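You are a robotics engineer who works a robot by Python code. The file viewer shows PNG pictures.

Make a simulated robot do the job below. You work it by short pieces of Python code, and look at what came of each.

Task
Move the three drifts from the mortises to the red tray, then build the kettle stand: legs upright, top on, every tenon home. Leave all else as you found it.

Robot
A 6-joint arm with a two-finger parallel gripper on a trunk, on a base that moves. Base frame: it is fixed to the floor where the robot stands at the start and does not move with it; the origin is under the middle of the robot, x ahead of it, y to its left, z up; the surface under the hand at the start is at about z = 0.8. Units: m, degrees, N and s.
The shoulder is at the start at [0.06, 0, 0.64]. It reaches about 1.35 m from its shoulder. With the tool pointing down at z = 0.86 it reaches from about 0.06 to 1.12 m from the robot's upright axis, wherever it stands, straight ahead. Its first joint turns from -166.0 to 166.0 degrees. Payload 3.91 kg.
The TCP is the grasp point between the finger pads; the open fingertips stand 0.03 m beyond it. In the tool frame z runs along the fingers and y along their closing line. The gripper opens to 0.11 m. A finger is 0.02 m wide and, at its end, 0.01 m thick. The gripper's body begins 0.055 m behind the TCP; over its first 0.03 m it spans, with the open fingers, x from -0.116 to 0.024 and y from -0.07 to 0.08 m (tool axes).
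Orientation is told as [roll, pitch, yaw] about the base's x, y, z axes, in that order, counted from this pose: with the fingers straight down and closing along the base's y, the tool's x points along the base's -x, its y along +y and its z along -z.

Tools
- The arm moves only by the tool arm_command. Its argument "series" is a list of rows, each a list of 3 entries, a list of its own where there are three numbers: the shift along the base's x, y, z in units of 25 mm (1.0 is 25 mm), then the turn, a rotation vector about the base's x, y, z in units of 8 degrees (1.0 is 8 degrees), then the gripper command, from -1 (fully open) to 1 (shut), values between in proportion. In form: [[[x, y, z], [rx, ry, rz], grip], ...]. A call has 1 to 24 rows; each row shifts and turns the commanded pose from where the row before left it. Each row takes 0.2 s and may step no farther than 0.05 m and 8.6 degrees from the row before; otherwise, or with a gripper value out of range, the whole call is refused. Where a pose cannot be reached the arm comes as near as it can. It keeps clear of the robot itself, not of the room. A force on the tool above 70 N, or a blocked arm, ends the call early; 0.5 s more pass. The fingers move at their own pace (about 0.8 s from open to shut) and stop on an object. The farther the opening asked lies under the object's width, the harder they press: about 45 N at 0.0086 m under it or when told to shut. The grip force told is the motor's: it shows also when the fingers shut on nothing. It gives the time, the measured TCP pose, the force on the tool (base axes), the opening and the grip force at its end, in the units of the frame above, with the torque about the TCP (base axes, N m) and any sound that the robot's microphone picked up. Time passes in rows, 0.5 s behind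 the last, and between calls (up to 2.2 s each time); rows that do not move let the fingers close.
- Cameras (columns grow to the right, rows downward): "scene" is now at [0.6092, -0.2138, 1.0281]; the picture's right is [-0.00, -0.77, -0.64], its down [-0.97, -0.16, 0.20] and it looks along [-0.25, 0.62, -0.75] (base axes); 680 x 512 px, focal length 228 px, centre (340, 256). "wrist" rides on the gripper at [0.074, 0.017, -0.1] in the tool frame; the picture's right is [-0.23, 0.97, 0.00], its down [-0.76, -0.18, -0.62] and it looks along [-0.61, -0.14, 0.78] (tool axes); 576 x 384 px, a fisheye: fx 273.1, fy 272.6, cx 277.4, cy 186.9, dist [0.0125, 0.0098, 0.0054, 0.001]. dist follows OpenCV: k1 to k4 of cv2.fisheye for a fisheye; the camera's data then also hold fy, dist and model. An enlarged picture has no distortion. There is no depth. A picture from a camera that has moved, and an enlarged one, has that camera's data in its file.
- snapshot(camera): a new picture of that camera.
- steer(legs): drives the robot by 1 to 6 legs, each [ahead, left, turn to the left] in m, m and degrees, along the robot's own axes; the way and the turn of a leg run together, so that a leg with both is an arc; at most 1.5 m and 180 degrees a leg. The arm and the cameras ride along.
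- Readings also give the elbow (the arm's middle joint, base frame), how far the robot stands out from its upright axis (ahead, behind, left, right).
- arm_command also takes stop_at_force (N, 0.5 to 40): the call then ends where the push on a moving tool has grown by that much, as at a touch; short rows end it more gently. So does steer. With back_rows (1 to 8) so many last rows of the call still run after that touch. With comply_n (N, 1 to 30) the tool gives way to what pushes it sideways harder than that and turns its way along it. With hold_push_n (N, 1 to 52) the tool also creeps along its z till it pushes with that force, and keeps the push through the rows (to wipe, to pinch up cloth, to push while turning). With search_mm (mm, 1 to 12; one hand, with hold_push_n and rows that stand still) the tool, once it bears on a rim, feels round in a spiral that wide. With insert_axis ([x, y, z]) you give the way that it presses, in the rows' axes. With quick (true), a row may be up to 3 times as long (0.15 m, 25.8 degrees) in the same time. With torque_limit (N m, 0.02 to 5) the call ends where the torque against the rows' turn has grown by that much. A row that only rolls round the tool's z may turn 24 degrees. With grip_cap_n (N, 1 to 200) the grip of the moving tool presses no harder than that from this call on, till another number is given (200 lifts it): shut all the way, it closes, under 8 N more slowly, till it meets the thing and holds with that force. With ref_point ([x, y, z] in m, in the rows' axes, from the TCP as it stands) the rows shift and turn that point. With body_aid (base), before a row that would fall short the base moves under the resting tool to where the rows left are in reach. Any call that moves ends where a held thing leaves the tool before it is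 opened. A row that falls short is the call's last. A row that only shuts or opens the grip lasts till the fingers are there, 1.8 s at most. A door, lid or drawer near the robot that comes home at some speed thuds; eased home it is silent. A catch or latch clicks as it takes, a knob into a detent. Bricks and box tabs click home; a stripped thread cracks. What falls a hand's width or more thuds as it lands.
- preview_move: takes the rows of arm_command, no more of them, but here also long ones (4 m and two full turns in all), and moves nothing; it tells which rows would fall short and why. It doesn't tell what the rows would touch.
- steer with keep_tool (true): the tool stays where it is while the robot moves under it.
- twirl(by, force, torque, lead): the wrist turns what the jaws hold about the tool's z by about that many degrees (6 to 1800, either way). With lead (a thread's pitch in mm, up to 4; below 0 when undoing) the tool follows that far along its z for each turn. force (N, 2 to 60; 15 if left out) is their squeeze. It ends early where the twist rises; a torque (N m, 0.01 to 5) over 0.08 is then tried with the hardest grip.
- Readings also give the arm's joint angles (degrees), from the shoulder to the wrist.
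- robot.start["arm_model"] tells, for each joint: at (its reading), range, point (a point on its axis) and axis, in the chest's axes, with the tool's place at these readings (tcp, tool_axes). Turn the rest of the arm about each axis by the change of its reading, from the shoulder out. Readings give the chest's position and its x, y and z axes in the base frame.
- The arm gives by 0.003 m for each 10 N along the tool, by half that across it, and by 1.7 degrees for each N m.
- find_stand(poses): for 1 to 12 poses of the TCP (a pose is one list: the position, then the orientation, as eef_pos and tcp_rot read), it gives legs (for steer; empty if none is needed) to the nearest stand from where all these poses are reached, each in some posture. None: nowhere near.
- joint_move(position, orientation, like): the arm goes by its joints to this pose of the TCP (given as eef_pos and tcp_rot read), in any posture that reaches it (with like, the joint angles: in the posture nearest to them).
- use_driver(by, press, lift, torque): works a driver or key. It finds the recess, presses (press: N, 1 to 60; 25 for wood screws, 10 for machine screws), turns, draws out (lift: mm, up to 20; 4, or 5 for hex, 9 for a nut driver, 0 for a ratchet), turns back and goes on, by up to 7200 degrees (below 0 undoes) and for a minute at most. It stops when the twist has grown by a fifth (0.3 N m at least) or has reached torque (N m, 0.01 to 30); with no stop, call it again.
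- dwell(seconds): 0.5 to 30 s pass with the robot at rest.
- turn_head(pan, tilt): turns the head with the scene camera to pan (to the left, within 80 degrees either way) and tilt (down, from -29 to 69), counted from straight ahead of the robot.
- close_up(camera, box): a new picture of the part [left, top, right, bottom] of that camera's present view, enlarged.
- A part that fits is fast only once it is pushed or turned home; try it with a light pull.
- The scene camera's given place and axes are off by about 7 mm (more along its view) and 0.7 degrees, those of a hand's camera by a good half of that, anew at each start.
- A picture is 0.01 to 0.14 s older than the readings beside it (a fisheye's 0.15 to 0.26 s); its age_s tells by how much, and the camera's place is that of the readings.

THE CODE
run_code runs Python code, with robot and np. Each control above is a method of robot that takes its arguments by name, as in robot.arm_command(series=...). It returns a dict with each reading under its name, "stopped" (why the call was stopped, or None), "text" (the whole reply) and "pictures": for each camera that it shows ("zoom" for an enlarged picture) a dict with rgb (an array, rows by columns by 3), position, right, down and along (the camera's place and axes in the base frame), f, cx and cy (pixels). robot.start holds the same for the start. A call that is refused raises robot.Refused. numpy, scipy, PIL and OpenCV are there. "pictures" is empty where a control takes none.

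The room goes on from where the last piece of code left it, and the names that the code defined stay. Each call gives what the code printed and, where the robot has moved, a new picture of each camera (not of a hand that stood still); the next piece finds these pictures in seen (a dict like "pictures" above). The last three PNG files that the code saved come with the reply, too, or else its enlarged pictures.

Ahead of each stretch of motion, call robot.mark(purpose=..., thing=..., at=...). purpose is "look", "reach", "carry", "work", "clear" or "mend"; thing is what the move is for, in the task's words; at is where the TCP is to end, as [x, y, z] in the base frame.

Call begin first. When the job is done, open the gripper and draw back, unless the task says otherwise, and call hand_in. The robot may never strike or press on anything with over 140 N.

Request:
begin()

```text
The code runs in /workdir/runs/start0.
time_s: 0.0
eef_pos: [0.525, -0.2769, 0.9761]
tcp_rot: [0.0, 0.0, -0.1]
contact_force: [0.2, -0.2, -0.4]
wrist_torque: [0.02, 0.03, 0.01]
finger_gap: 0.1099
grasp_force: 0.0
joint angles: [31.0, -5.2, 0.0, 105.4, 0.0, 79.7, -30.9]
elbow: [0.0542, 0.0028, 1.2359]
robot x, y, heading: [-0.0015, 0.0003, 0.3]
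stands out: [0.643, 0.305, 0.305, 0.348]
chest position: [0.0621, -0.0, 0.6397]
chest axes: [[1.0, 0.0, -0.0024], [0.0, 1.0, 0.0008], [0.0024, -0.0008, 1.0]]
head pan, tilt: [39.4, 14.6]
at 0 s; pictures: scene, wrist
```

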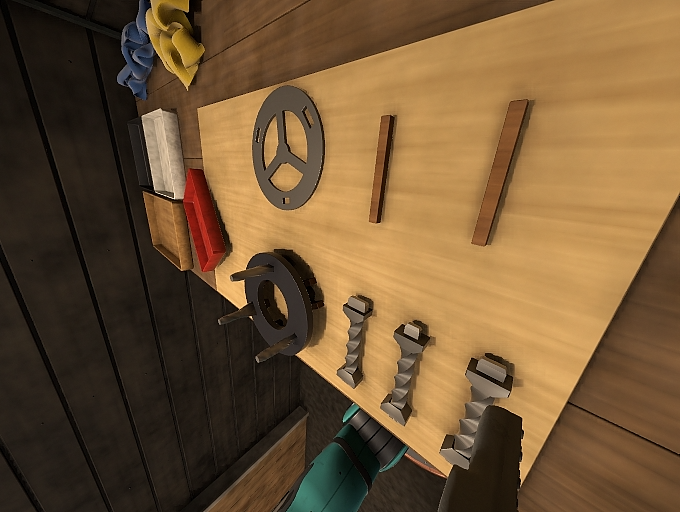

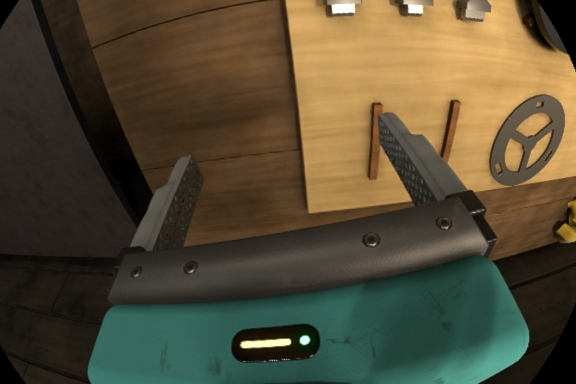

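```python
s=robot.start
for k,v in s.items():
    if k!='pictures': print(k,':',v)
for c,p in s['pictures'].items():
    print(c,{k:(v if k!='rgb' else v.shape) for k,v in p.items()})
print([m for m in dir(robot) if not m.startswith('_')])
```

```text
stopped : None
text : time_s: 0.0
eef_pos: [0.525, -0.2769, 0.9761]
tcp_rot: [0.0, 0.0, -0.1]
contact_force: [0.2, -0.2, -0.4]
wrist_torque: [0.02, 0.03, 0.01]
finger_gap: 0.1099
grasp_force: 0.0
joint angles: [31.0, -5.2, 0.0, 105.4, 0.0, 79.7, -30.9]
elbow: [0.0542, 0.0028, 1.2359]
robot x, y, heading: [-0.0015, 0.0003, 0.3]
stands out: [0.643, 0.305, 0.305, 0.348]
chest position: [0.0621, -0.0, 0.6397]
chest axes: [[1.0, 0.0, -0.0024], [0.0, 1.0, 0.0008], [0.0024, -0.0008, 1.0]]
head pan, tilt: [39.4, 14.6]
time_s : 0.0
eef_pos : [0.525, -0.2769, 0.9761]
tcp_rot : [0.0, 0.0, -0.1]
contact_force : [0.2, -0.2, -0.4]
wrist_torque : [0.02, 0.03, 0.01]
finger_gap : 0.1099
grasp_force : 0.0
joint angles : [31.0, -5.2, 0.0, 105.4, 0.0, 79.7, -30.9]
elbow : [0.0542, 0.0028, 1.2359]
robot x, y, heading : [-0.0015, 0.0003, 0.3]
stands out : [0.643, 0.305, 0.305, 0.348]
chest position : [0.0621, -0.0, 0.6397]
chest axes : [[1.0, 0.0, -0.0024], [0.0, 1.0, 0.0008], [0.0024, -0.0008, 1.0]]
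head pan, tilt : [39.4, 14.6]
arm_model : {'at': [30.96, -5.22, 0.0, 105.4, 0.03, 79.75, -30.95], 'range': [[-164.0, 164.0], [-84.0, 118.0], [0.0, 0.0], [2.0, 147.0], [-164.0, 164.0], [-115.0, 115.0], [-172.0, 172.0]], 'point': [[-0.0012, 0.0004, -0.1493], [-0.0015, 0.0005, 0.0007], [-0.0158, 0.009, 0.1777], [-0.0097, 0.0051, 0.5952], [0.1451, -0.0878, 0.6102], [0.4593, -0.2762, 0.5454], [0.4595, -0.2763, 0.4754]], 'axis': [[0.0024, -0.0008, -1.0], [0.5145, 0.8575, 0.0005], [0.0, 0.0, 0.0], [0.5145, 0.8575, 0.0005], [0.8444, -0.5065, -0.1742], [0.5146, 0.8575, 0.001], [0.0038, -0.001, -1.0]], 'slides': [False, False, False, False, False, False, False], 'tcp': [0.4601, -0.2765, 0.3404], 'tool_axes': [[-1.0, 0.0003, -0.0038], [0.0003, 1.0, -0.001], [0.0038, -0.001, -1.0]]}
scene {'position': array([ 0.6092, -0.2138,  1.0281]), 'right': array([-0.0008, -0.7721, -0.6356]), 'down': array([-0.9676, -0.1599,  0.1956]), 'along': array([-0.2526,  0.6151, -0.7469]), 'f': 227.9, 'cx': 340.0, 'cy': 256.0, 'age_s': 0.113, 'rgb': (512, 680, 3)}
wrist {'position': array([ 0.4516, -0.2593,  1.0758]), 'right': array([ 2.287e-01,  9.735e-01, -5.000e-04]), 'down': array([ 0.7628, -0.1789,  0.6213]), 'along': array([ 0.6047, -0.1425, -0.7836]), 'f': 273.1, 'cx': 277.4, 'cy': 186.9, 'fy': 272.6, 'dist': array([0.0125, 0.0098, 0.0054, 0.001 ]), 'model': 'fisheye', 'age_s': 0.215, 'rgb': (384, 576, 3)}
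['Refused', 'start']
at 0 s; pictures: none, as the robot has not moved
```

```python
from PIL import Image
import cv2
def save(p,name): Image.fromarray(p['rgb'] if isinstance(p,dict) else p).save(name)
Z={}
def zoom(cam,box,name=None):
    r=robot.close_up(camera=cam,box=box)
    p=r['pictures']['zoom']
    if name: save(p,name+'.png'); Z[name]=p
    return p
p=zoom('scene',[205,235,345,375],'ring0')
print({k:(v if k!='rgb' else v.shape) for k,v in p.items()})
zoom('scene',[320,280,540,480],'legs0')
zoom('scene',[220,75,360,215],'top0')
```

```text
{'position': array([ 0.6092, -0.2138,  1.0281]), 'right': array([-0.0008, -0.7721, -0.6356]), 'down': array([-0.9676, -0.1599,  0.1956]), 'along': array([-0.2526,  0.6151, -0.7469]), 'f': 833.4, 'cx': 577.7, 'cy': 76.8, 'age_s': 0.113, 'rgb': (512, 680, 3)}
at 0 s; pictures: ring0.png, legs0.png, top0.png
```

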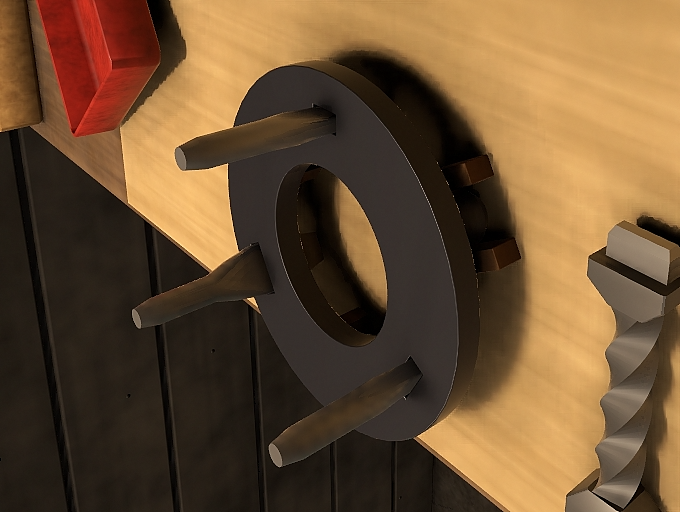

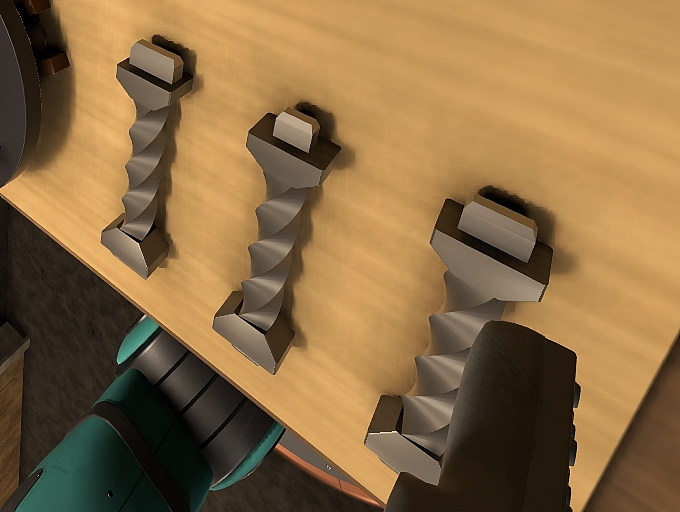

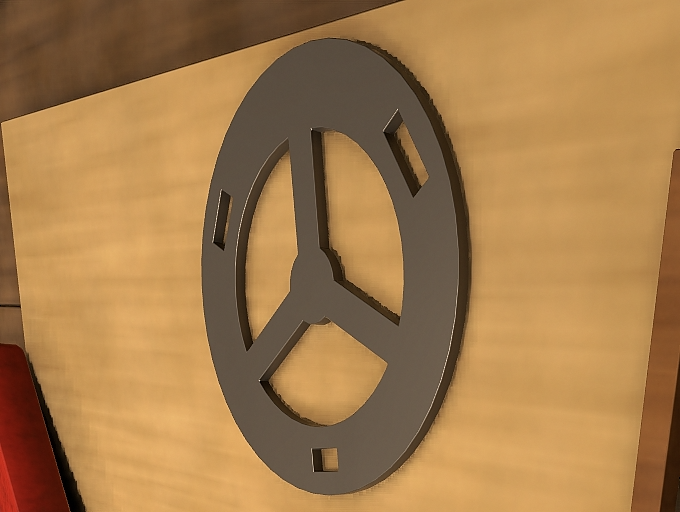

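```python
def ray(p,u,v):
    if p.get('model')=='fisheye':
        K=np.array([[p['f'],0,p['cx']],[0,p['fy'],p['cy']],[0,0,1.]])
        q=cv2.fisheye.undistortPoints(np.array([[[u,v]]],float),K,np.array(p['dist'],float))[0,0]
        x,y=q
    else:
        x=(u-p['cx'])/p['f']; y=(v-p['cy'])/p.get('fy',p['f'])
    d=x*np.array(p['right'])+y*np.array(p['down'])+np.array(p['along'])
    return np.array(p['position']),d/np.linalg.norm(d)
def onz(p,u,v,z):
    o,d=ray(p,u,v); return o+d*(z-o[2])/d[2]
def proj(p,P):
    P=np.asarray(P,float); D=P-np.array(p['position'])
    x=D@np.array(p['right']); y=D@np.array(p['down']); z=D@np.array(p['along'])
    if p.get('model')=='fisheye':
        r=np.hypot(x,y); th=np.arctan2(r,z); k=p['dist']
        td=th*(1+k[0]*th**2+k[1]*th**4+k[2]*th**6+k[3]*th**8)
        s=td/np.maximum(r,1e-12)
        return np.stack([p['cx']+p['f']*x*s,p['cy']+p['fy']*y*s],-1)
    z=np.where(z>1e-6,z,np.nan)
    return np.stack([p['cx']+p['f']*x/z,p['cy']+p.get('fy',p['f'])*y/z],-1)
def tri(obs):
    A=np.zeros((3,3));b=np.zeros(3);R=[]
    for p,u,v in obs:
        o,d=ray(p,u,v);M=np.eye(3)-np.outer(d,d);A+=M;b+=M@o;R.append((o,M))
    X=np.linalg.solve(A,b)
    return X,[float(np.linalg.norm(M@(X-o))) for o,M in R]
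def ortho(p,z,xr,yr,res=0.0005,grid=0.05):
    # image: up=+x, left=+y
    xs=np.arange(xr[1],xr[0],-res); ys=np.arange(yr[1],yr[0],-res)
    X,Y=np.meshgrid(xs,ys,indexing='ij')
    uv=proj(p,np.stack([X,Y,np.full_like(X,z)],-1)).astype(np.float32)
    uv=np.nan_to_num(uv,nan=-10)
    im=cv2.remap(p['rgb'],uv[...,0]-0.5,uv[...,1]-0.5,cv2.INTER_CUBIC)
    im=np.ascontiguousarray(im)
    if grid:
        for x in np.arange(np.ceil(xr[0]/grid)*grid,xr[1],grid):
            r=int(round((xr[1]-x)/res)); cv2.line(im,(0,r),(12,r),(0,255,255),1); cv2.putText(im,'%.3f'%x,(14,r+4),0,0.4,(0,255,255),1)
            for y in np.arange(np.ceil(yr[0]/grid)*grid,yr[1],grid):
                c=int(round((yr[1]-y)/res)); cv2.drawMarker(im,(c,r),(0,255,255),cv2.MARKER_CROSS,5,1)
        for y in np.arange(np.ceil(yr[0]/grid)*grid,yr[1],grid):
            c=int(round((yr[1]-y)/res)); cv2.putText(im,'%.3f'%y,(c-20,14),0,0.4,(0,255,255),1)
    return im
S0=robot.start['pictures']['scene']; W0=robot.start['pictures']['wrist']
save(ortho(S0,0.8,(0.25,0.85),(-0.4,0.6),0.001),'o_scene.png')
save(ortho(W0,0.8,(0.25,0.85),(-0.4,0.6),0.001),'o_wrist.png')
p=zoom('wrist',[280,0,576,222],'w0')
print({k:(v if k!='rgb' else v.shape) for k,v in p.items()})
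```

```text
{'position': array([ 0.4516, -0.2593,  1.0758]), 'right': array([ 2.287e-01,  9.735e-01, -5.000e-04]), 'down': array([ 0.7628, -0.1789,  0.6213]), 'along': array([ 0.6047, -0.1425, -0.7836]), 'f': 244.7, 'cx': 51.1, 'cy': 524.5, 'age_s': 0.215, 'rgb': (576, 576, 3)}
at 0 s; pictures: o_scene.png, o_wrist.png, w0.png
```

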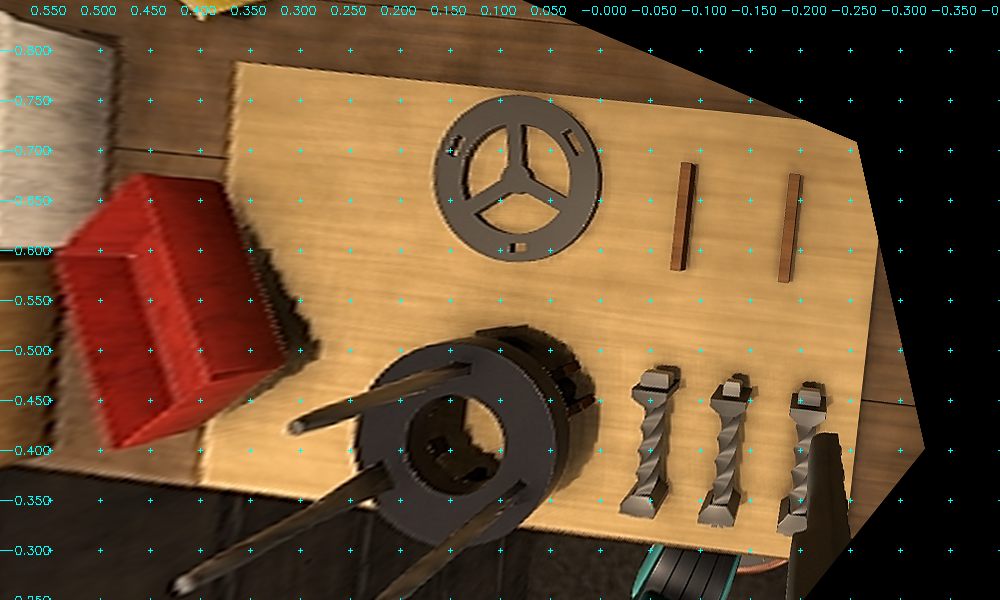

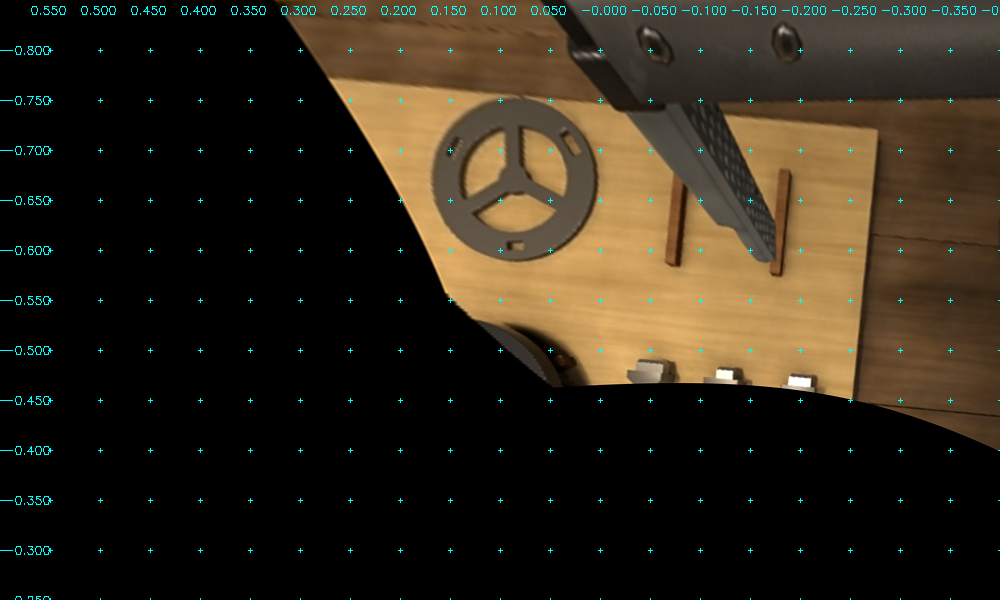

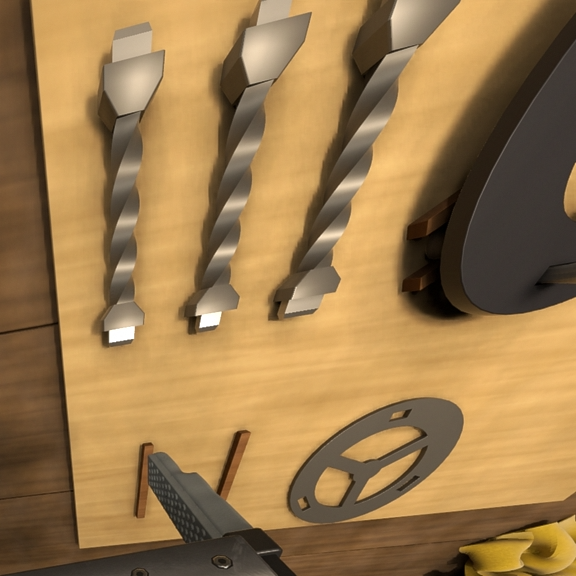

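```python
def zoom_at(cam,P,half,name=None,ref=None):
    ref=ref if ref is not None else robot.snapshot(camera=cam)['pictures'][cam]
    u,v=proj(ref,P); H,Wd=ref['rgb'].shape[:2]
    hx=half*(Wd/H if cam=='scene' else 1)
    box=[max(0,u-hx),max(0,v-half),min(Wd,u+hx),min(H,v+half)]
    return zoom(cam,[float(round(b)) for b in box],name)
save(ortho(Z['w0'],0.81,(0.28,0.52),(-0.25,0.05),0.0003,0.02),'o_w0.png')
save(ortho(Z['legs0'],0.81,(0.28,0.52),(-0.25,0.05),0.0003,0.02),'o_l0.png')
save(ortho(Z['top0'],0.805,(0.57,0.77),(-0.03,0.18),0.00025,0.02),'o_t0.png')
```

```text
at 0 s; pictures: o_w0.png, o_l0.png, o_t0.png
```

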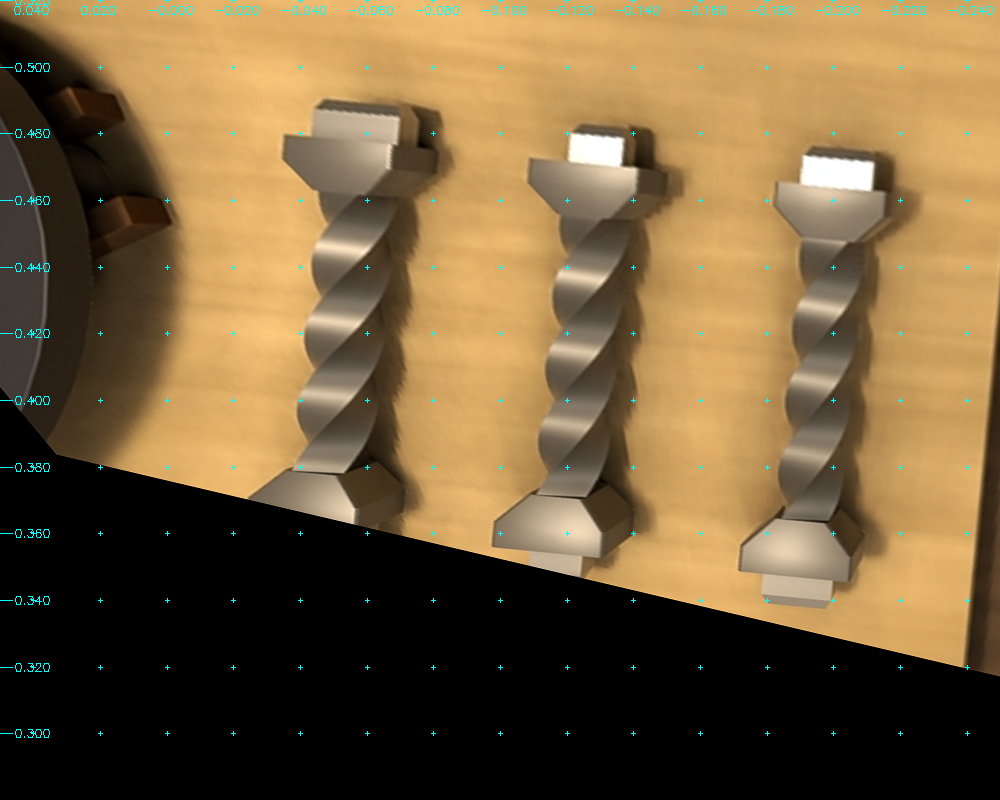

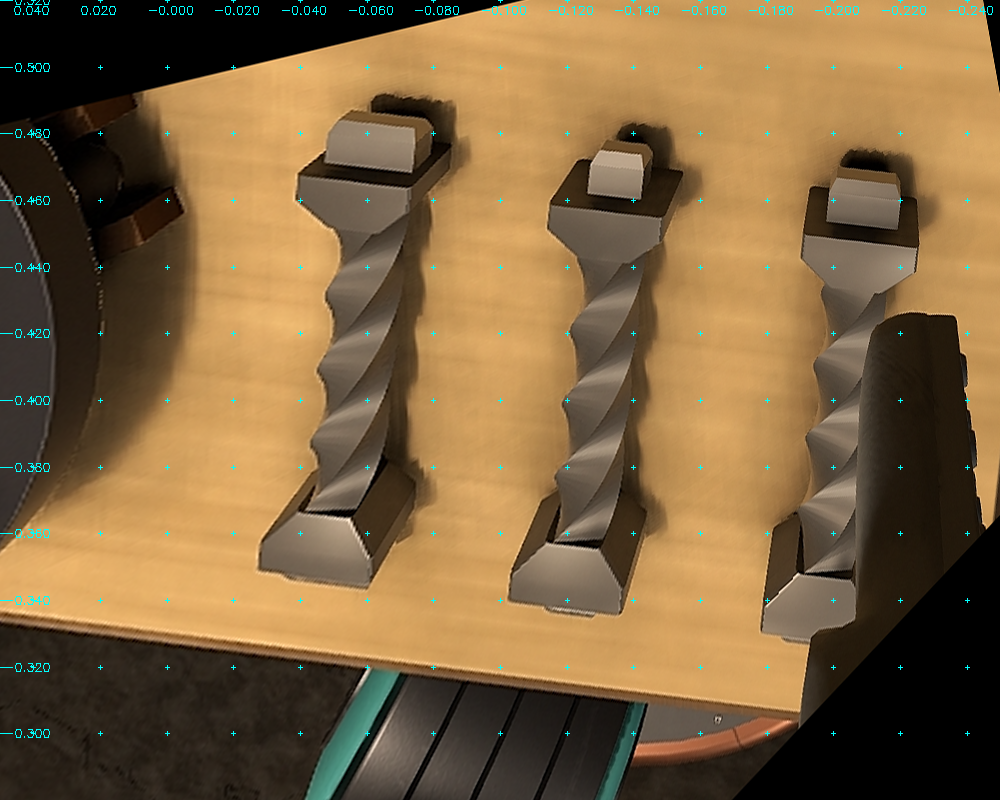

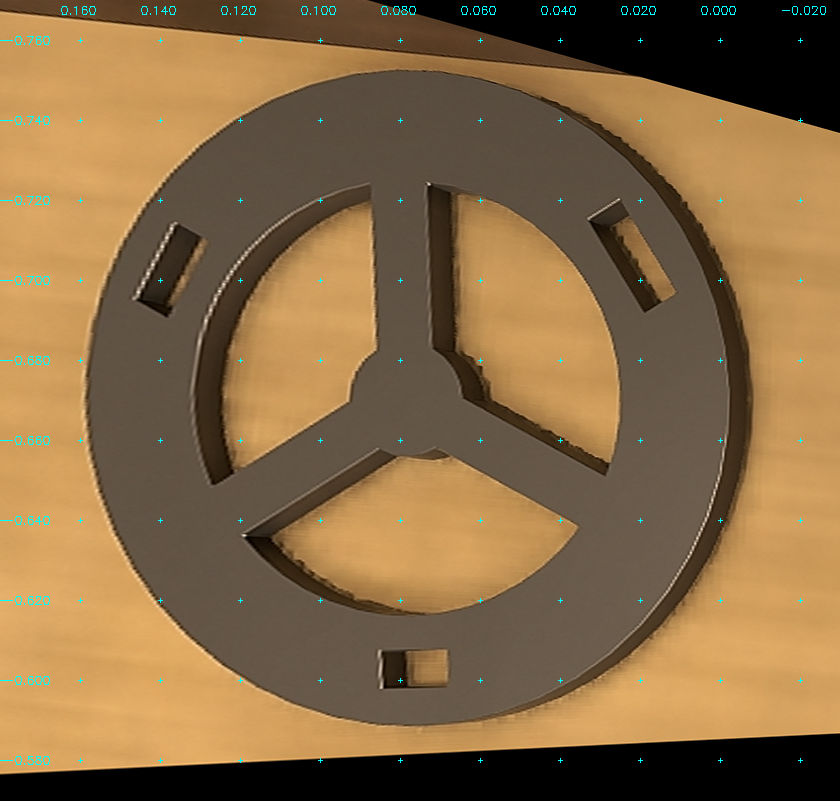

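```python
zoom('scene',[215,240,329,326],'ringA')
zoom('scene',[215,285,329,371],'ringB')
zoom('scene',[130,150,290,290],'tray0')
```

```text
at 0 s; pictures: ringA.png, ringB.png, tray0.png
```

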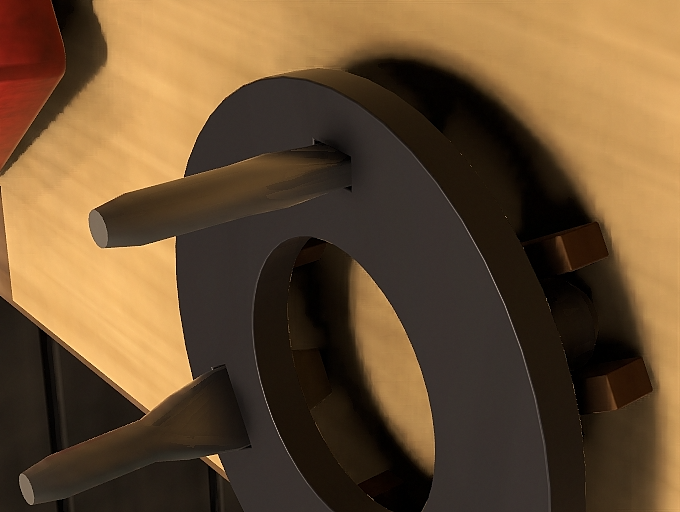

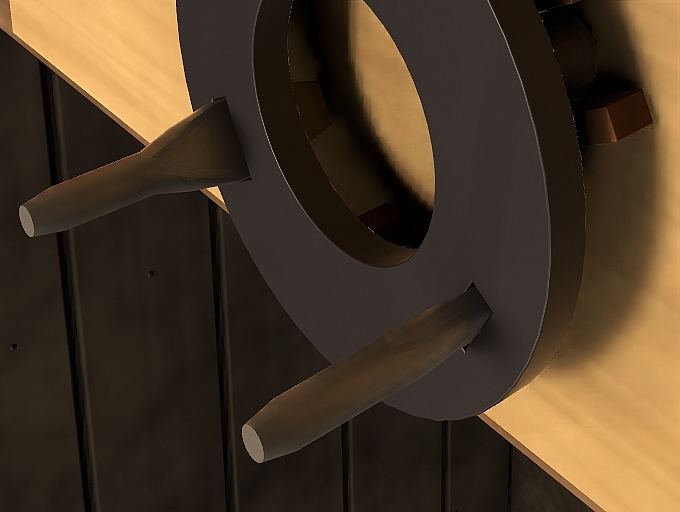

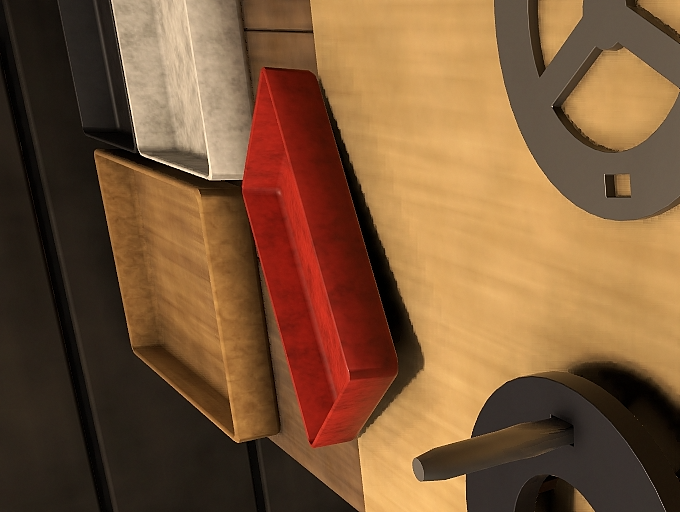

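```python
for nm,box in [('w1',[300,0,440,140]),('w2',[400,0,576,176]),('w3',[470,80,576,190])]:
    p=zoom('wrist',box,nm); print(nm,p['f'],p['cx'],p['cy'],p['rgb'].shape)
```

```text
w1 758.0 -51.3 707.9 (576, 576, 3)
w2 274.1 -12.0 587.6 (576, 576, 3)
w3 537.2 -451.8 467.1 (576, 576, 3)
at 0 s; pictures: w1.png, w2.png, w3.png
```

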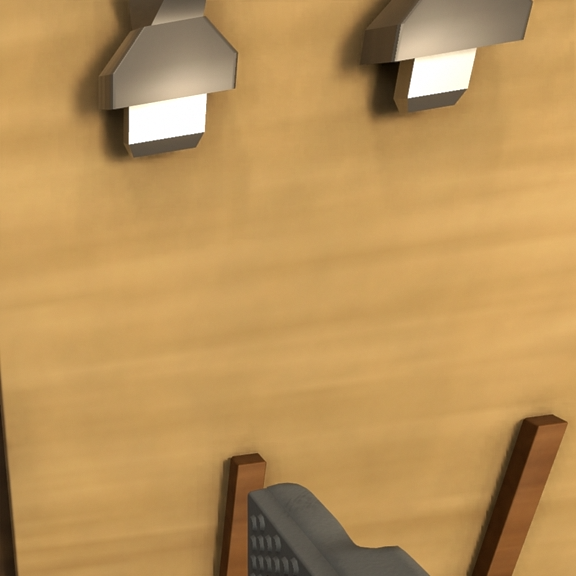

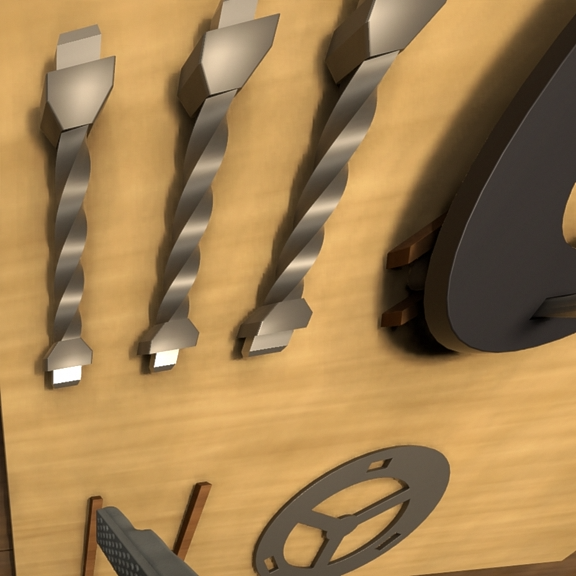

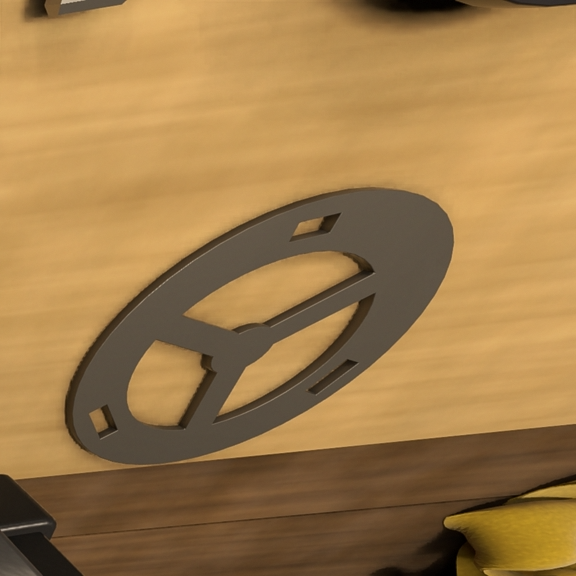

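```python
def gam(im,g=0.55): return (255*(im/255.)**g).astype(np.uint8)
save(gam(ortho(Z['ring0'],0.835,(0.34,0.56),(-0.03,0.21),0.00025,0.02)),'o_r0.png')
# stereo: near mortise of the top
print('top mortise corner',tri([(Z['top0'],337,448),(Z['w3'],290,241)]),tri([(Z['top0'],312,449),(Z['w3'],329,232)]))
print('stick',tri([(S0,472,243),(Z['w1'],260,453)]), tri([(S0,485,245),(Z['w1'],231,457)]))
print('ring mortise',onz(Z['ringA'],352,156,0.835),onz(Z['ringA'],352,190,0.835),onz(Z['ringA'],313,140,0.835))
for z in (0.89,0.90,0.91):
    print(z,[np.round(onz(Z['ring0'],u,v,z),4) for u,v in [(181,158),(137,318),(276,455)]])
for z in (0.83,0.84):
    print('tray rim',z,[np.round(onz(Z['tray0'],u,v,z),3) for u,v in [(262,68),(243,190),(310,447),(350,376)]])
print('tray foot',[np.round(onz(Z['tray0'],u,v,0.8),3) for u,v in [(316,72),(398,366),(356,440)]])
```

```text
top mortise corner (array([0.60783506, 0.07303956, 0.80240569]), [0.0009623497294996431, 0.000962349729499602]) (array([0.60738416, 0.08921825, 0.8024881 ]), [0.0006177277199577322, 0.0006177277199579026])
stick (array([ 0.57021852, -0.17704397,  0.81039341]), [0.002589110639751548, 0.0025891106397515897]) (array([ 0.5696699 , -0.18666399,  0.80977219]), [0.0024596652563423117, 0.0024596652563423312])
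ring mortise [0.50616947 0.07595459 0.835     ] [0.49672434 0.07713179 0.835     ] [0.50721587 0.09319053 0.835     ]
0.89 [array([0.4967, 0.1002, 0.89  ]), array([0.4017, 0.1672, 0.89  ]), array([0.3861, 0.0514, 0.89  ])]
0.9 [array([0.5048, 0.0775, 0.9   ]), array([0.4167, 0.1396, 0.9   ]), array([0.4023, 0.0322, 0.9   ])]
0.91 [array([0.513 , 0.0547, 0.91  ]), array([0.4317, 0.112 , 0.91  ]), array([0.4184, 0.013 , 0.91  ])]
tray rim 0.83 [array([0.668, 0.375, 0.83 ]), array([0.597, 0.443, 0.83 ]), array([0.426, 0.397, 0.83 ]), array([0.489, 0.312, 0.83 ])]
tray rim 0.84 [array([0.665, 0.346, 0.84 ]), array([0.597, 0.41 , 0.84 ]), array([0.435, 0.366, 0.84 ]), array([0.496, 0.286, 0.84 ])]
tray foot [array([0.668, 0.376, 0.8  ]), array([0.49 , 0.315, 0.8  ]), array([0.423, 0.398, 0.8  ])]
at 0 s; pictures: o_r0.png
```

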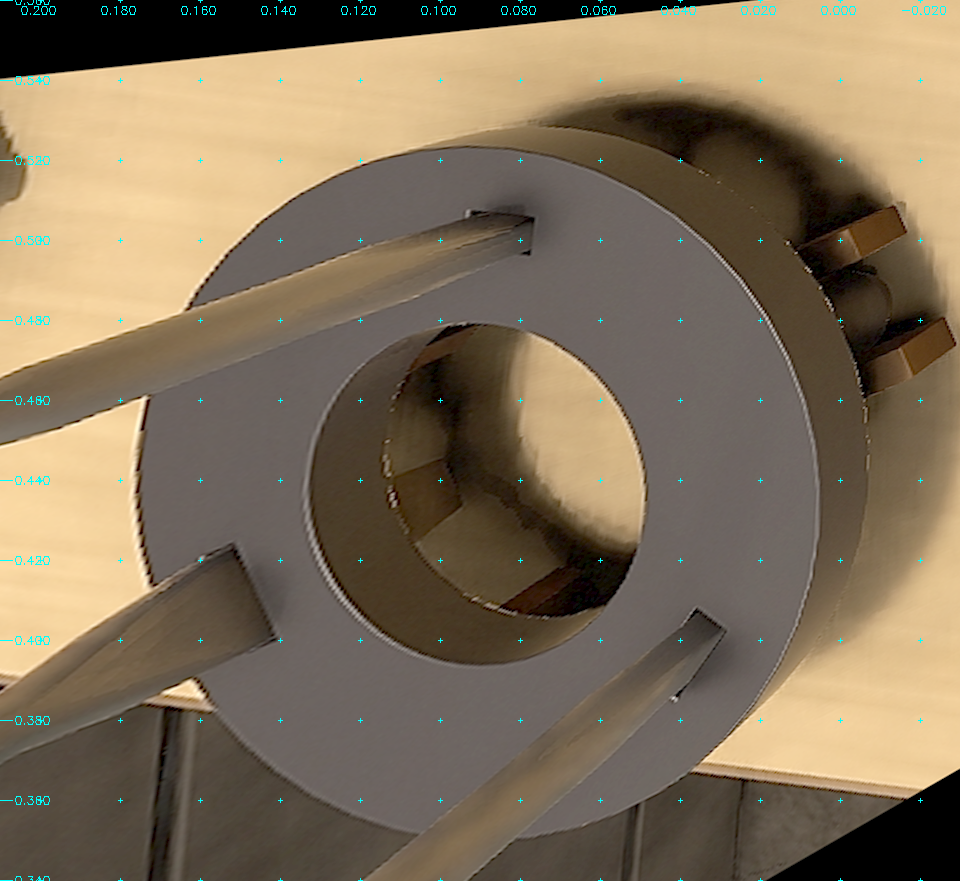

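```python
from scipy.spatial.transform import Rotation as Rot, Slerp
R0=np.diag([-1.,1,-1])
def RM(rpy): return Rot.from_euler('xyz',rpy,degrees=True).as_matrix()@R0
def RPY(R): return Rot.from_matrix(R@R0.T).as_euler('xyz',degrees=True)
class St: pass
st=St(); st.r=robot.start; st.grip=-1.0
def pose(r=None):
    r=r or st.r; return np.array(r['eef_pos'],float),RM(r['tcp_rot'])
def G(gap): return float(np.clip(1-2*gap/0.11,-1,1))
V={}
def mosaic(tag,cams=('scene','wrist')):
    d=V.setdefault(tag,{}); d['pose']=pose(); d['r']={k:v for k,v in st.r.items() if k!='pictures'}
    for cam in cams:
        full=robot.snapshot(camera=cam)['pictures'][cam]; tiles=[]
        if cam=='scene':
            for i in range(5):
                for j in range(5):
                    tiles.append(zoom(cam,[i*127.5,j*96,i*127.5+170,j*96+128]))
        else:
            for i in range(7):
                for j in range(3):
                    tiles.append(zoom(cam,[i*78,j*75,i*78+108,j*75+108]))
        d[cam]=dict(full=full,tiles=tiles)
    return d
import time; t=time.time(); mosaic('start'); print(time.time()-t)
print([round(p['f']) for p in V['start']['wrist']['tiles']])
def plan(wps,grip=None,vmax=0.035,wmax=7.5,start=None,nmin=2,gspan=(0,1),blend=0.03):
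    """wps: list of (pos,R); smooth path with rounded corners and eased speed -> rows"""
    p0,Ra=start or pose()
    P=[p0]+[np.array(w[0],float) for w in wps]; Rs=Rot.from_matrix([Ra]+[w[1] for w in wps])
    seg=[max(np.linalg.norm(P[i+1]-P[i])/vmax,np.degrees((Rs[i+1]*Rs[i].inv()).magnitude())/wmax,1e-3) for i in range(len(wps))]
    T=np.r_[0,np.cumsum(seg)]; P=np.array(P); sl=Slerp(T,Rs)
    def lin(t): return np.array([np.interp(t,T,P[:,k]) for k in range(3)])
    def at(t):
        for i in range(1,len(T)-1):
            b=min(blend/vmax,0.45*seg[i-1],0.45*seg[i])
            if b>0 and abs(t-T[i])<b:
                s=(t-T[i]+b)/(2*b)
                p=(1-s)**2*lin(T[i]-b)+2*s*(1-s)*P[i]+s*s*lin(T[i]+b)
                ra=sl(T[i]-b+b*s); rb=sl(T[i]+b*s)
                return p,Slerp([0,1],Rot.concatenate([ra,rb]))(s)
        return lin(t),sl(min(max(t,0),T[-1]))
    n=max(nmin,1)
    while True:
        w=np.minimum(1,np.minimum(np.arange(1,n+1),np.arange(n,0,-1))/2.5)
        if w.sum()>=T[-1]: break
        n+=1
    ts=np.cumsum(w)/w.sum()*T[-1]
    g0=st.grip; g1=g0 if grip is None else grip
    rows=[];pp,rr=p0,Rs[0];path=[]
    for k,t in enumerate(ts):
        p,r=at(t); s=np.clip(((k+1)/n-gspan[0])/(gspan[1]-gspan[0]),0,1)
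        rows.append([[float(x) for x in (p-pp)/0.025],[float(x) for x in np.degrees((r*rr.inv()).as_rotvec())/8],float(g0+(g1-g0)*s)])
        pp,rr=p,r; path.append((p,r.as_matrix()))
    st.path=path
    return rows
def show(r):
    print({k:r.get(k) for k in ['time_s','eef_pos','tcp_rot','contact_force','wrist_torque','finger_gap','grasp_force','joint angles','stopped']})
    ex=[l for l in r['text'].split('\n') if not l.startswith(('time_s','eef_pos','tcp_rot','contact_force:','wrist_torque:','finger_gap','grasp_force','joint angles','elbow','robot x','stands out','chest','head pan'))]
    if ex: print('  >>',ex)
def run(rows,**kw):
    for i in range(0,len(rows),24):
        r=robot.arm_command(series=rows[i:i+24],**kw); st.r=r; st.grip=rows[i:i+24][-1][2]; show(r)
        if r['stopped']: break
    return r
def go(wps,grip=None,kw=None,**k): return run(plan(wps,grip,**k),**(kw or {}))
def prev(wps,**k):
    rows=plan(wps,**k); print(len(rows),'rows:',robot.preview_move(series=rows[:24])['text'])
Rg=RM([0,30,0]); print(Rg)
prev([([0.53,0.09,0.97],Rg)],grip=G(0.05))
save(V['start']['scene']['full'],'a.png')
```

```text
39.836073875427246
[319, 614, 670, 800, 965, 1031, 999, 1265, 1317, 1089, 1344, 1403, 955, 1196, 1254, 709, 869, 935, 322, 524, 576]
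[[-0.8660254  0.        -0.5      ]
 [ 0.         1.         0.       ]
 [ 0.5        0.        -0.8660254]]
13 rows: every row is in reach
at 0 s; pictures: scene, wrist, a.png
```

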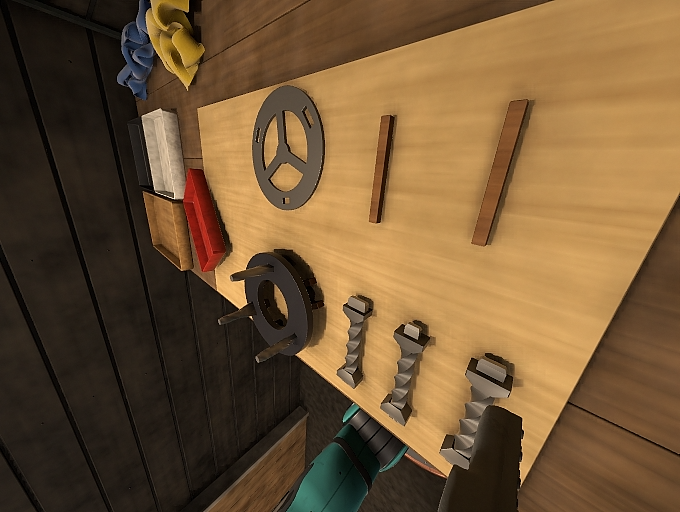

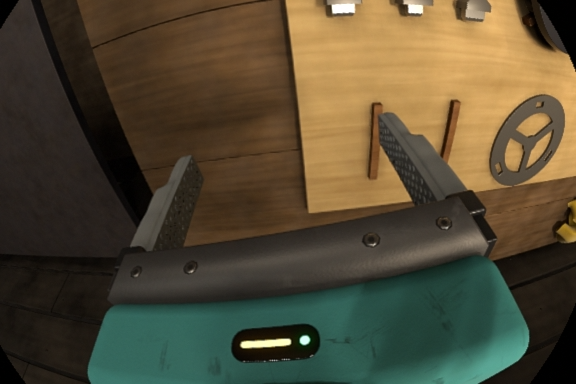

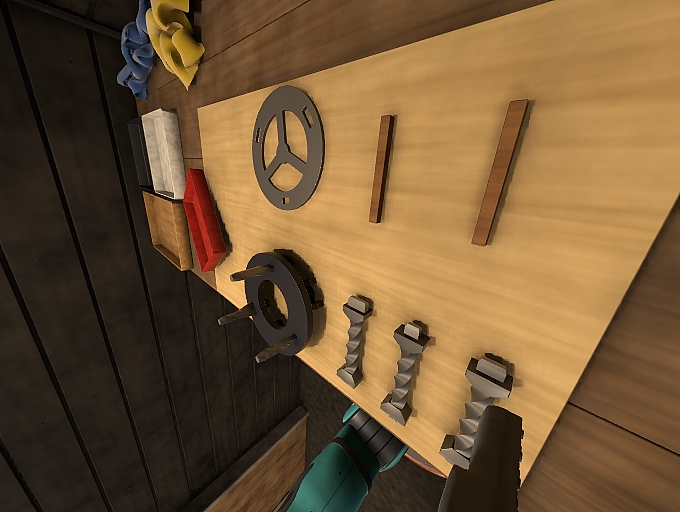

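```python
Rg=RM([0,30,-5])
robot.mark(purpose='reach',thing='far drift',at=[0.505,0.093,0.885])
r=go([([0.542,0.09,0.95],Rg)],grip=G(0.05))
```

```text
{'time_s': 4.0, 'eef_pos': [0.541, 0.0898, 0.9515], 'tcp_rot': [-0.1, 30.2, -5.2], 'contact_force': [-0.4, 0.2, 0.4], 'wrist_torque': [-0.01, -0.03, 0.04], 'finger_gap': 0.05, 'grasp_force': 0.2, 'joint angles': [-8.0, 0.0, 0.0, 105.5, 6.6, 103.7, 13.0], 'stopped': None}
  >> ["joints allow a turn about the tool's z of: [140.0, -170.0]"]
at 4 s; pictures: scene, wrist
```

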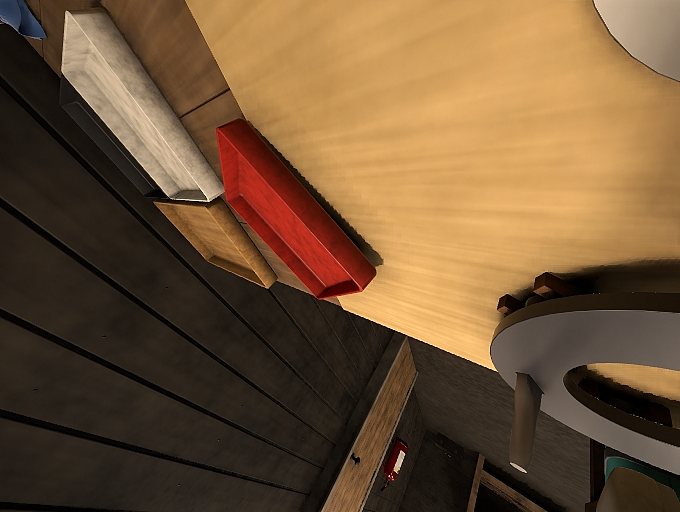

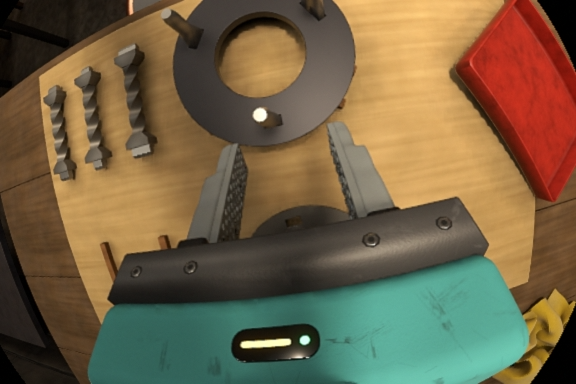

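```python
d=mosaic('pre1')
for c in ('scene','wrist'):
    for tag in ('start','pre1'):
        p=V[tag][c]['full']; t,R=V[tag]['pose']
        print(c,tag,np.round(R.T@(p['position']-t),4),np.round(R.T@p['right'],4),np.round(R.T@p['along'],4))
def sample(view,P,corr=None):
    """colour at 3D points P (...,3) from the sharpest tile"""
    out=np.zeros(P.shape[:-1]+(3,),np.uint8); best=np.zeros(P.shape[:-1])
    for p in [view['full']]+view['tiles']:
        q=corr(p) if corr else p
        uv=proj(q,P); H,Wd=p['rgb'].shape[:2]
        ok=(uv[...,0]>2)&(uv[...,0]<Wd-2)&(uv[...,1]>2)&(uv[...,1]<H-2)&(p['f']>best)
        if not ok.any(): continue
        uv=np.nan_to_num(uv,nan=-10).clip(-1e4,1e4).astype(np.float32)
        im=cv2.remap(p['rgb'],uv[...,0]-0.5,uv[...,1]-0.5,cv2.INTER_LINEAR)
        out[ok]=im[ok]; best[ok]=p['f']
    return out
def orthoV(view,z,xr,yr,res=0.0003,grid=0.02,corr=None,g=1):
    xs=np.arange(xr[1],xr[0],-res); ys=np.arange(yr[1],yr[0],-res)
    X,Y=np.meshgrid(xs,ys,indexing='ij')
    im=np.ascontiguousarray(gam(sample(view,np.stack([X,Y,np.full_like(X,z)],-1),corr),g))
    for x in np.arange(np.ceil(xr[0]/grid)*grid,xr[1],grid):
        r=int(round((xr[1]-x)/res)); cv2.putText(im,'%.2f'%x,(2,r+4),0,0.4,(0,255,255),1)
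        for y in np.arange(np.ceil(yr[0]/grid)*grid,yr[1],grid):
            c=int(round((yr[1]-y)/res)); cv2.drawMarker(im,(c,r),(0,255,255),cv2.MARKER_CROSS,5,1)
    for y in np.arange(np.ceil(yr[0]/grid)*grid,yr[1],grid):
        c=int(round((yr[1]-y)/res)); cv2.putText(im,'%.2f'%y,(c-16,14),0,0.4,(0,255,255),1)
    return im
save(orthoV(d['wrist'],0.828,(0.32,0.56),(-0.03,0.21),0.00025,g=0.7),'a.png')
save(orthoV(d['wrist'],0.83,(0.38,0.72),(0.2,0.54),0.0004),'b.png')
save(orthoV(d['wrist'],0.81,(0.28,0.52),(-0.25,0.02),0.0003),'c.png')
```

```text
scene start [-0.0841  0.0632 -0.052 ] [-5.000e-04 -7.721e-01  6.356e-01] [0.2537 0.6147 0.7469]
scene pre1 [-0.0842  0.0648 -0.052 ] [-0.0013 -0.7726  0.6349] [0.2502 0.6145 0.7482]
wrist start [ 0.0734  0.0175 -0.0997] [-2.270e-01  9.739e-01  5.000e-04] [-0.6049 -0.1414  0.7836]
wrist pre1 [ 0.0725  0.0181 -0.0996] [-0.2279  0.9737 -0.0028] [-0.6097 -0.1404  0.7801]
at 4 s; pictures: a.png, b.png, c.png
```

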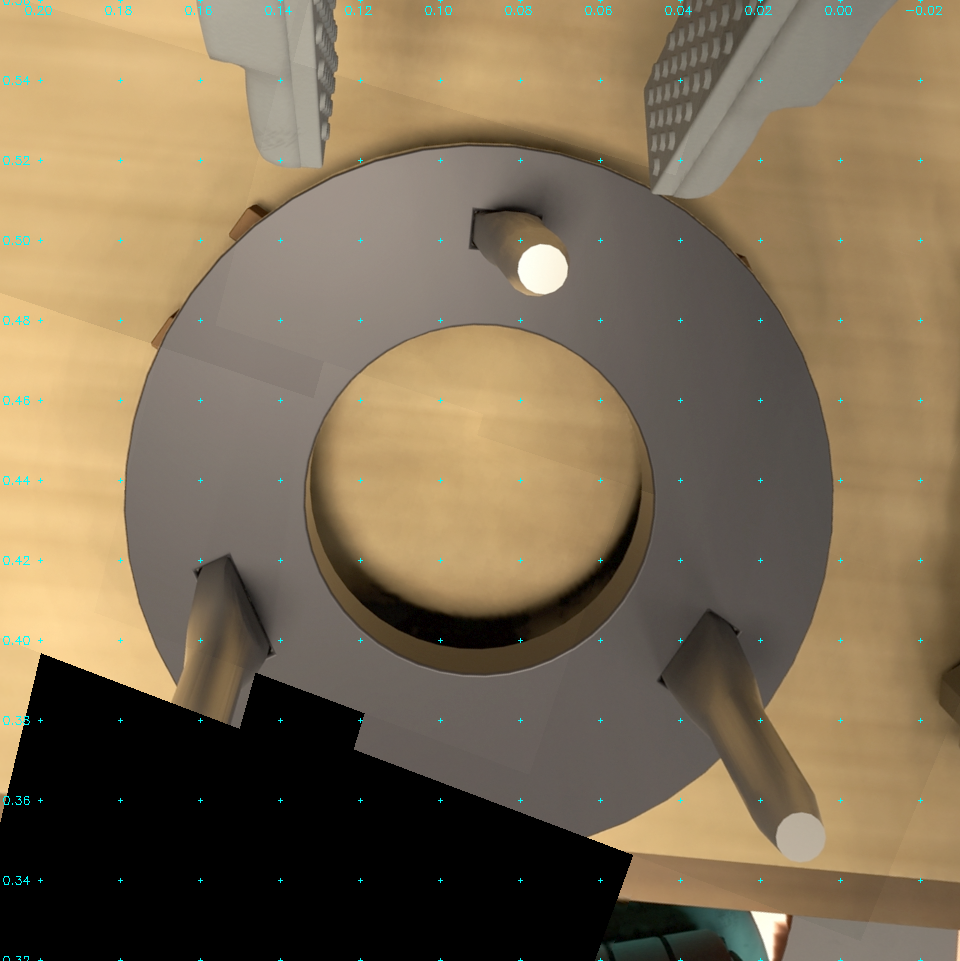

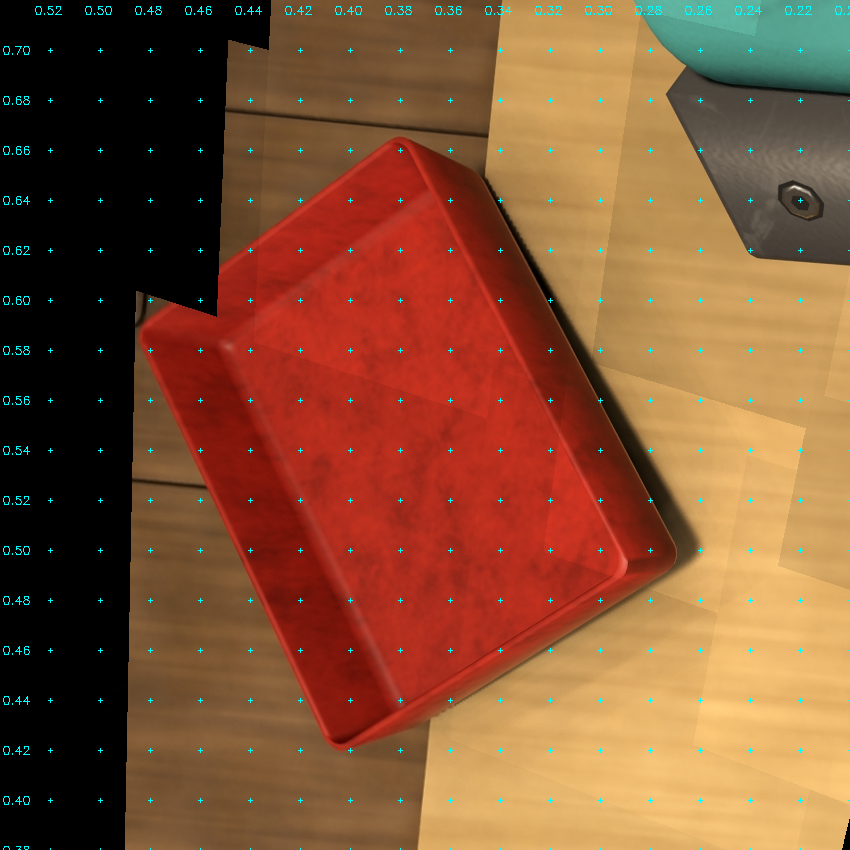

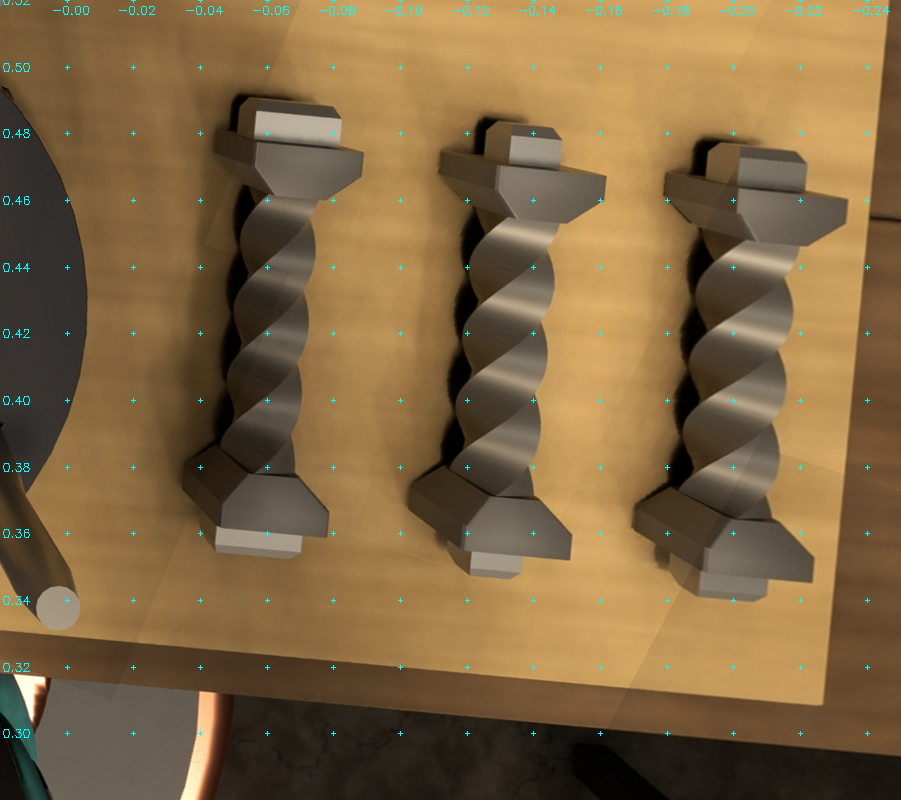

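```python
def ob(view,x,y,z):
    p=view['full']; u,v=proj(p,[x,y,z]); return (p,u,v)
Wp=V['pre1']['wrist']; Sp=V['pre1']['scene']['full']; T0=Z['tray0']
np.set_printoptions(precision=4,suppress=True)
for nm,o in dict(
 far=[ob(Wp,0.665,0.380,0.83),(Sp,217,128),(T0,262,68)],
 left=[ob(Wp,0.586,0.484,0.83),(Sp,225,199),(T0,243,190)],
 near=[ob(Wp,0.420,0.405,0.83),(Sp,318,299),(T0,310,447)],
 right=[ob(Wp,0.493,0.289,0.83),(Sp,352,277),(T0,350,376)],
 rightfoot=[ob(Wp,0.498,0.269,0.83),(Sp,376,270),(T0,398,366)],
 farfoot=[ob(Wp,0.652,0.348,0.83),(Sp,243,119),(T0,316,72)],
 d1=[ob(Wp,0.4927,0.0744,0.828),(Z['ring0'],181,158)],
 d3=[ob(Wp,0.3508,0.0098,0.828),(Z['ring0'],276,455)],
 d2=[(Sp,518,467),(Z['ring0'],137,318)],
 m1=[ob(Wp,0.5078,0.0918,0.828),(Z['ringA'],313,140)],
 m2=[ob(Wp,0.3962,0.1415,0.828),(Z['ringB'],251,180)],
 m3=[ob(Wp,0.4078,0.0328,0.828),(Z['ringB'],473,282)],
 ).items():
    X,e=tri(o); print(nm,X,np.round(e,4))
```

```text
far [0.6672 0.3837 0.8271] [0.0005 0.0015 0.0019]
left [0.5927 0.519  0.8082] [0.0018 0.0021 0.0027]
near [0.423  0.3986 0.8322] [0.0026 0.0022 0.0039]
right [0.4955 0.2884 0.8374] [0.0043 0.0037 0.0017]
rightfoot [0.4972 0.2731 0.8204] [0.0019 0.0024 0.003 ]
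farfoot [0.6662 0.3768 0.8007] [0.0004 0.0028 0.0025]
d1 [0.5028 0.0841 0.8971] [0.0004 0.0004]
d3 [0.3995 0.037  0.8969] [0.0013 0.0013]
d2 [0.4136 0.1451 0.9   ] [0.0019 0.0019]
m1 [0.508  0.0922 0.8356] [0.0005 0.0005]
m2 [0.4002 0.1405 0.8354] [0. 0.]
m3 [0.4103 0.0347 0.8356] [0.0012 0.0012]
at 4 s; pictures: none, as the robot has not moved
```

```python
robot.mark(purpose='look',thing='far drift',at=[float(x) for x in pose()[0]])
r=robot.turn_head(pan=-25,tilt=30); st.r=r; show(r)
p=r['pictures']['scene'] if r['pictures'] else robot.snapshot(camera='scene')['pictures']['scene']
t,R=pose(); print(R.T@(p['position']-t),R.T@p['right'],R.T@p['along'])
print(robot.snapshot(camera='wrist')['pictures']['wrist']['position'],V['pre1']['wrist']['full']['position'])
```

```text
{'time_s': 5.8, 'eef_pos': [0.5407, 0.0901, 0.9514], 'tcp_rot': [-0.1, 30.2, -5.2], 'contact_force': [0.4, 0.5, -0.7], 'wrist_torque': [0.01, -0.03, 0.0], 'finger_gap': 0.05, 'grasp_force': 0.0, 'joint angles': [-7.9, -0.1, 0.0, 105.5, 6.6, 103.7, 13.0], 'stopped': None}
[-0.0572 -0.0417 -0.0421] [ 0.0013 -0.9058 -0.4237] [ 0.4969 -0.3671  0.7864]
[0.5297 0.1086 1.0743] [0.5301 0.1091 1.074 ]
at 6 s; pictures: scene, wrist
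```

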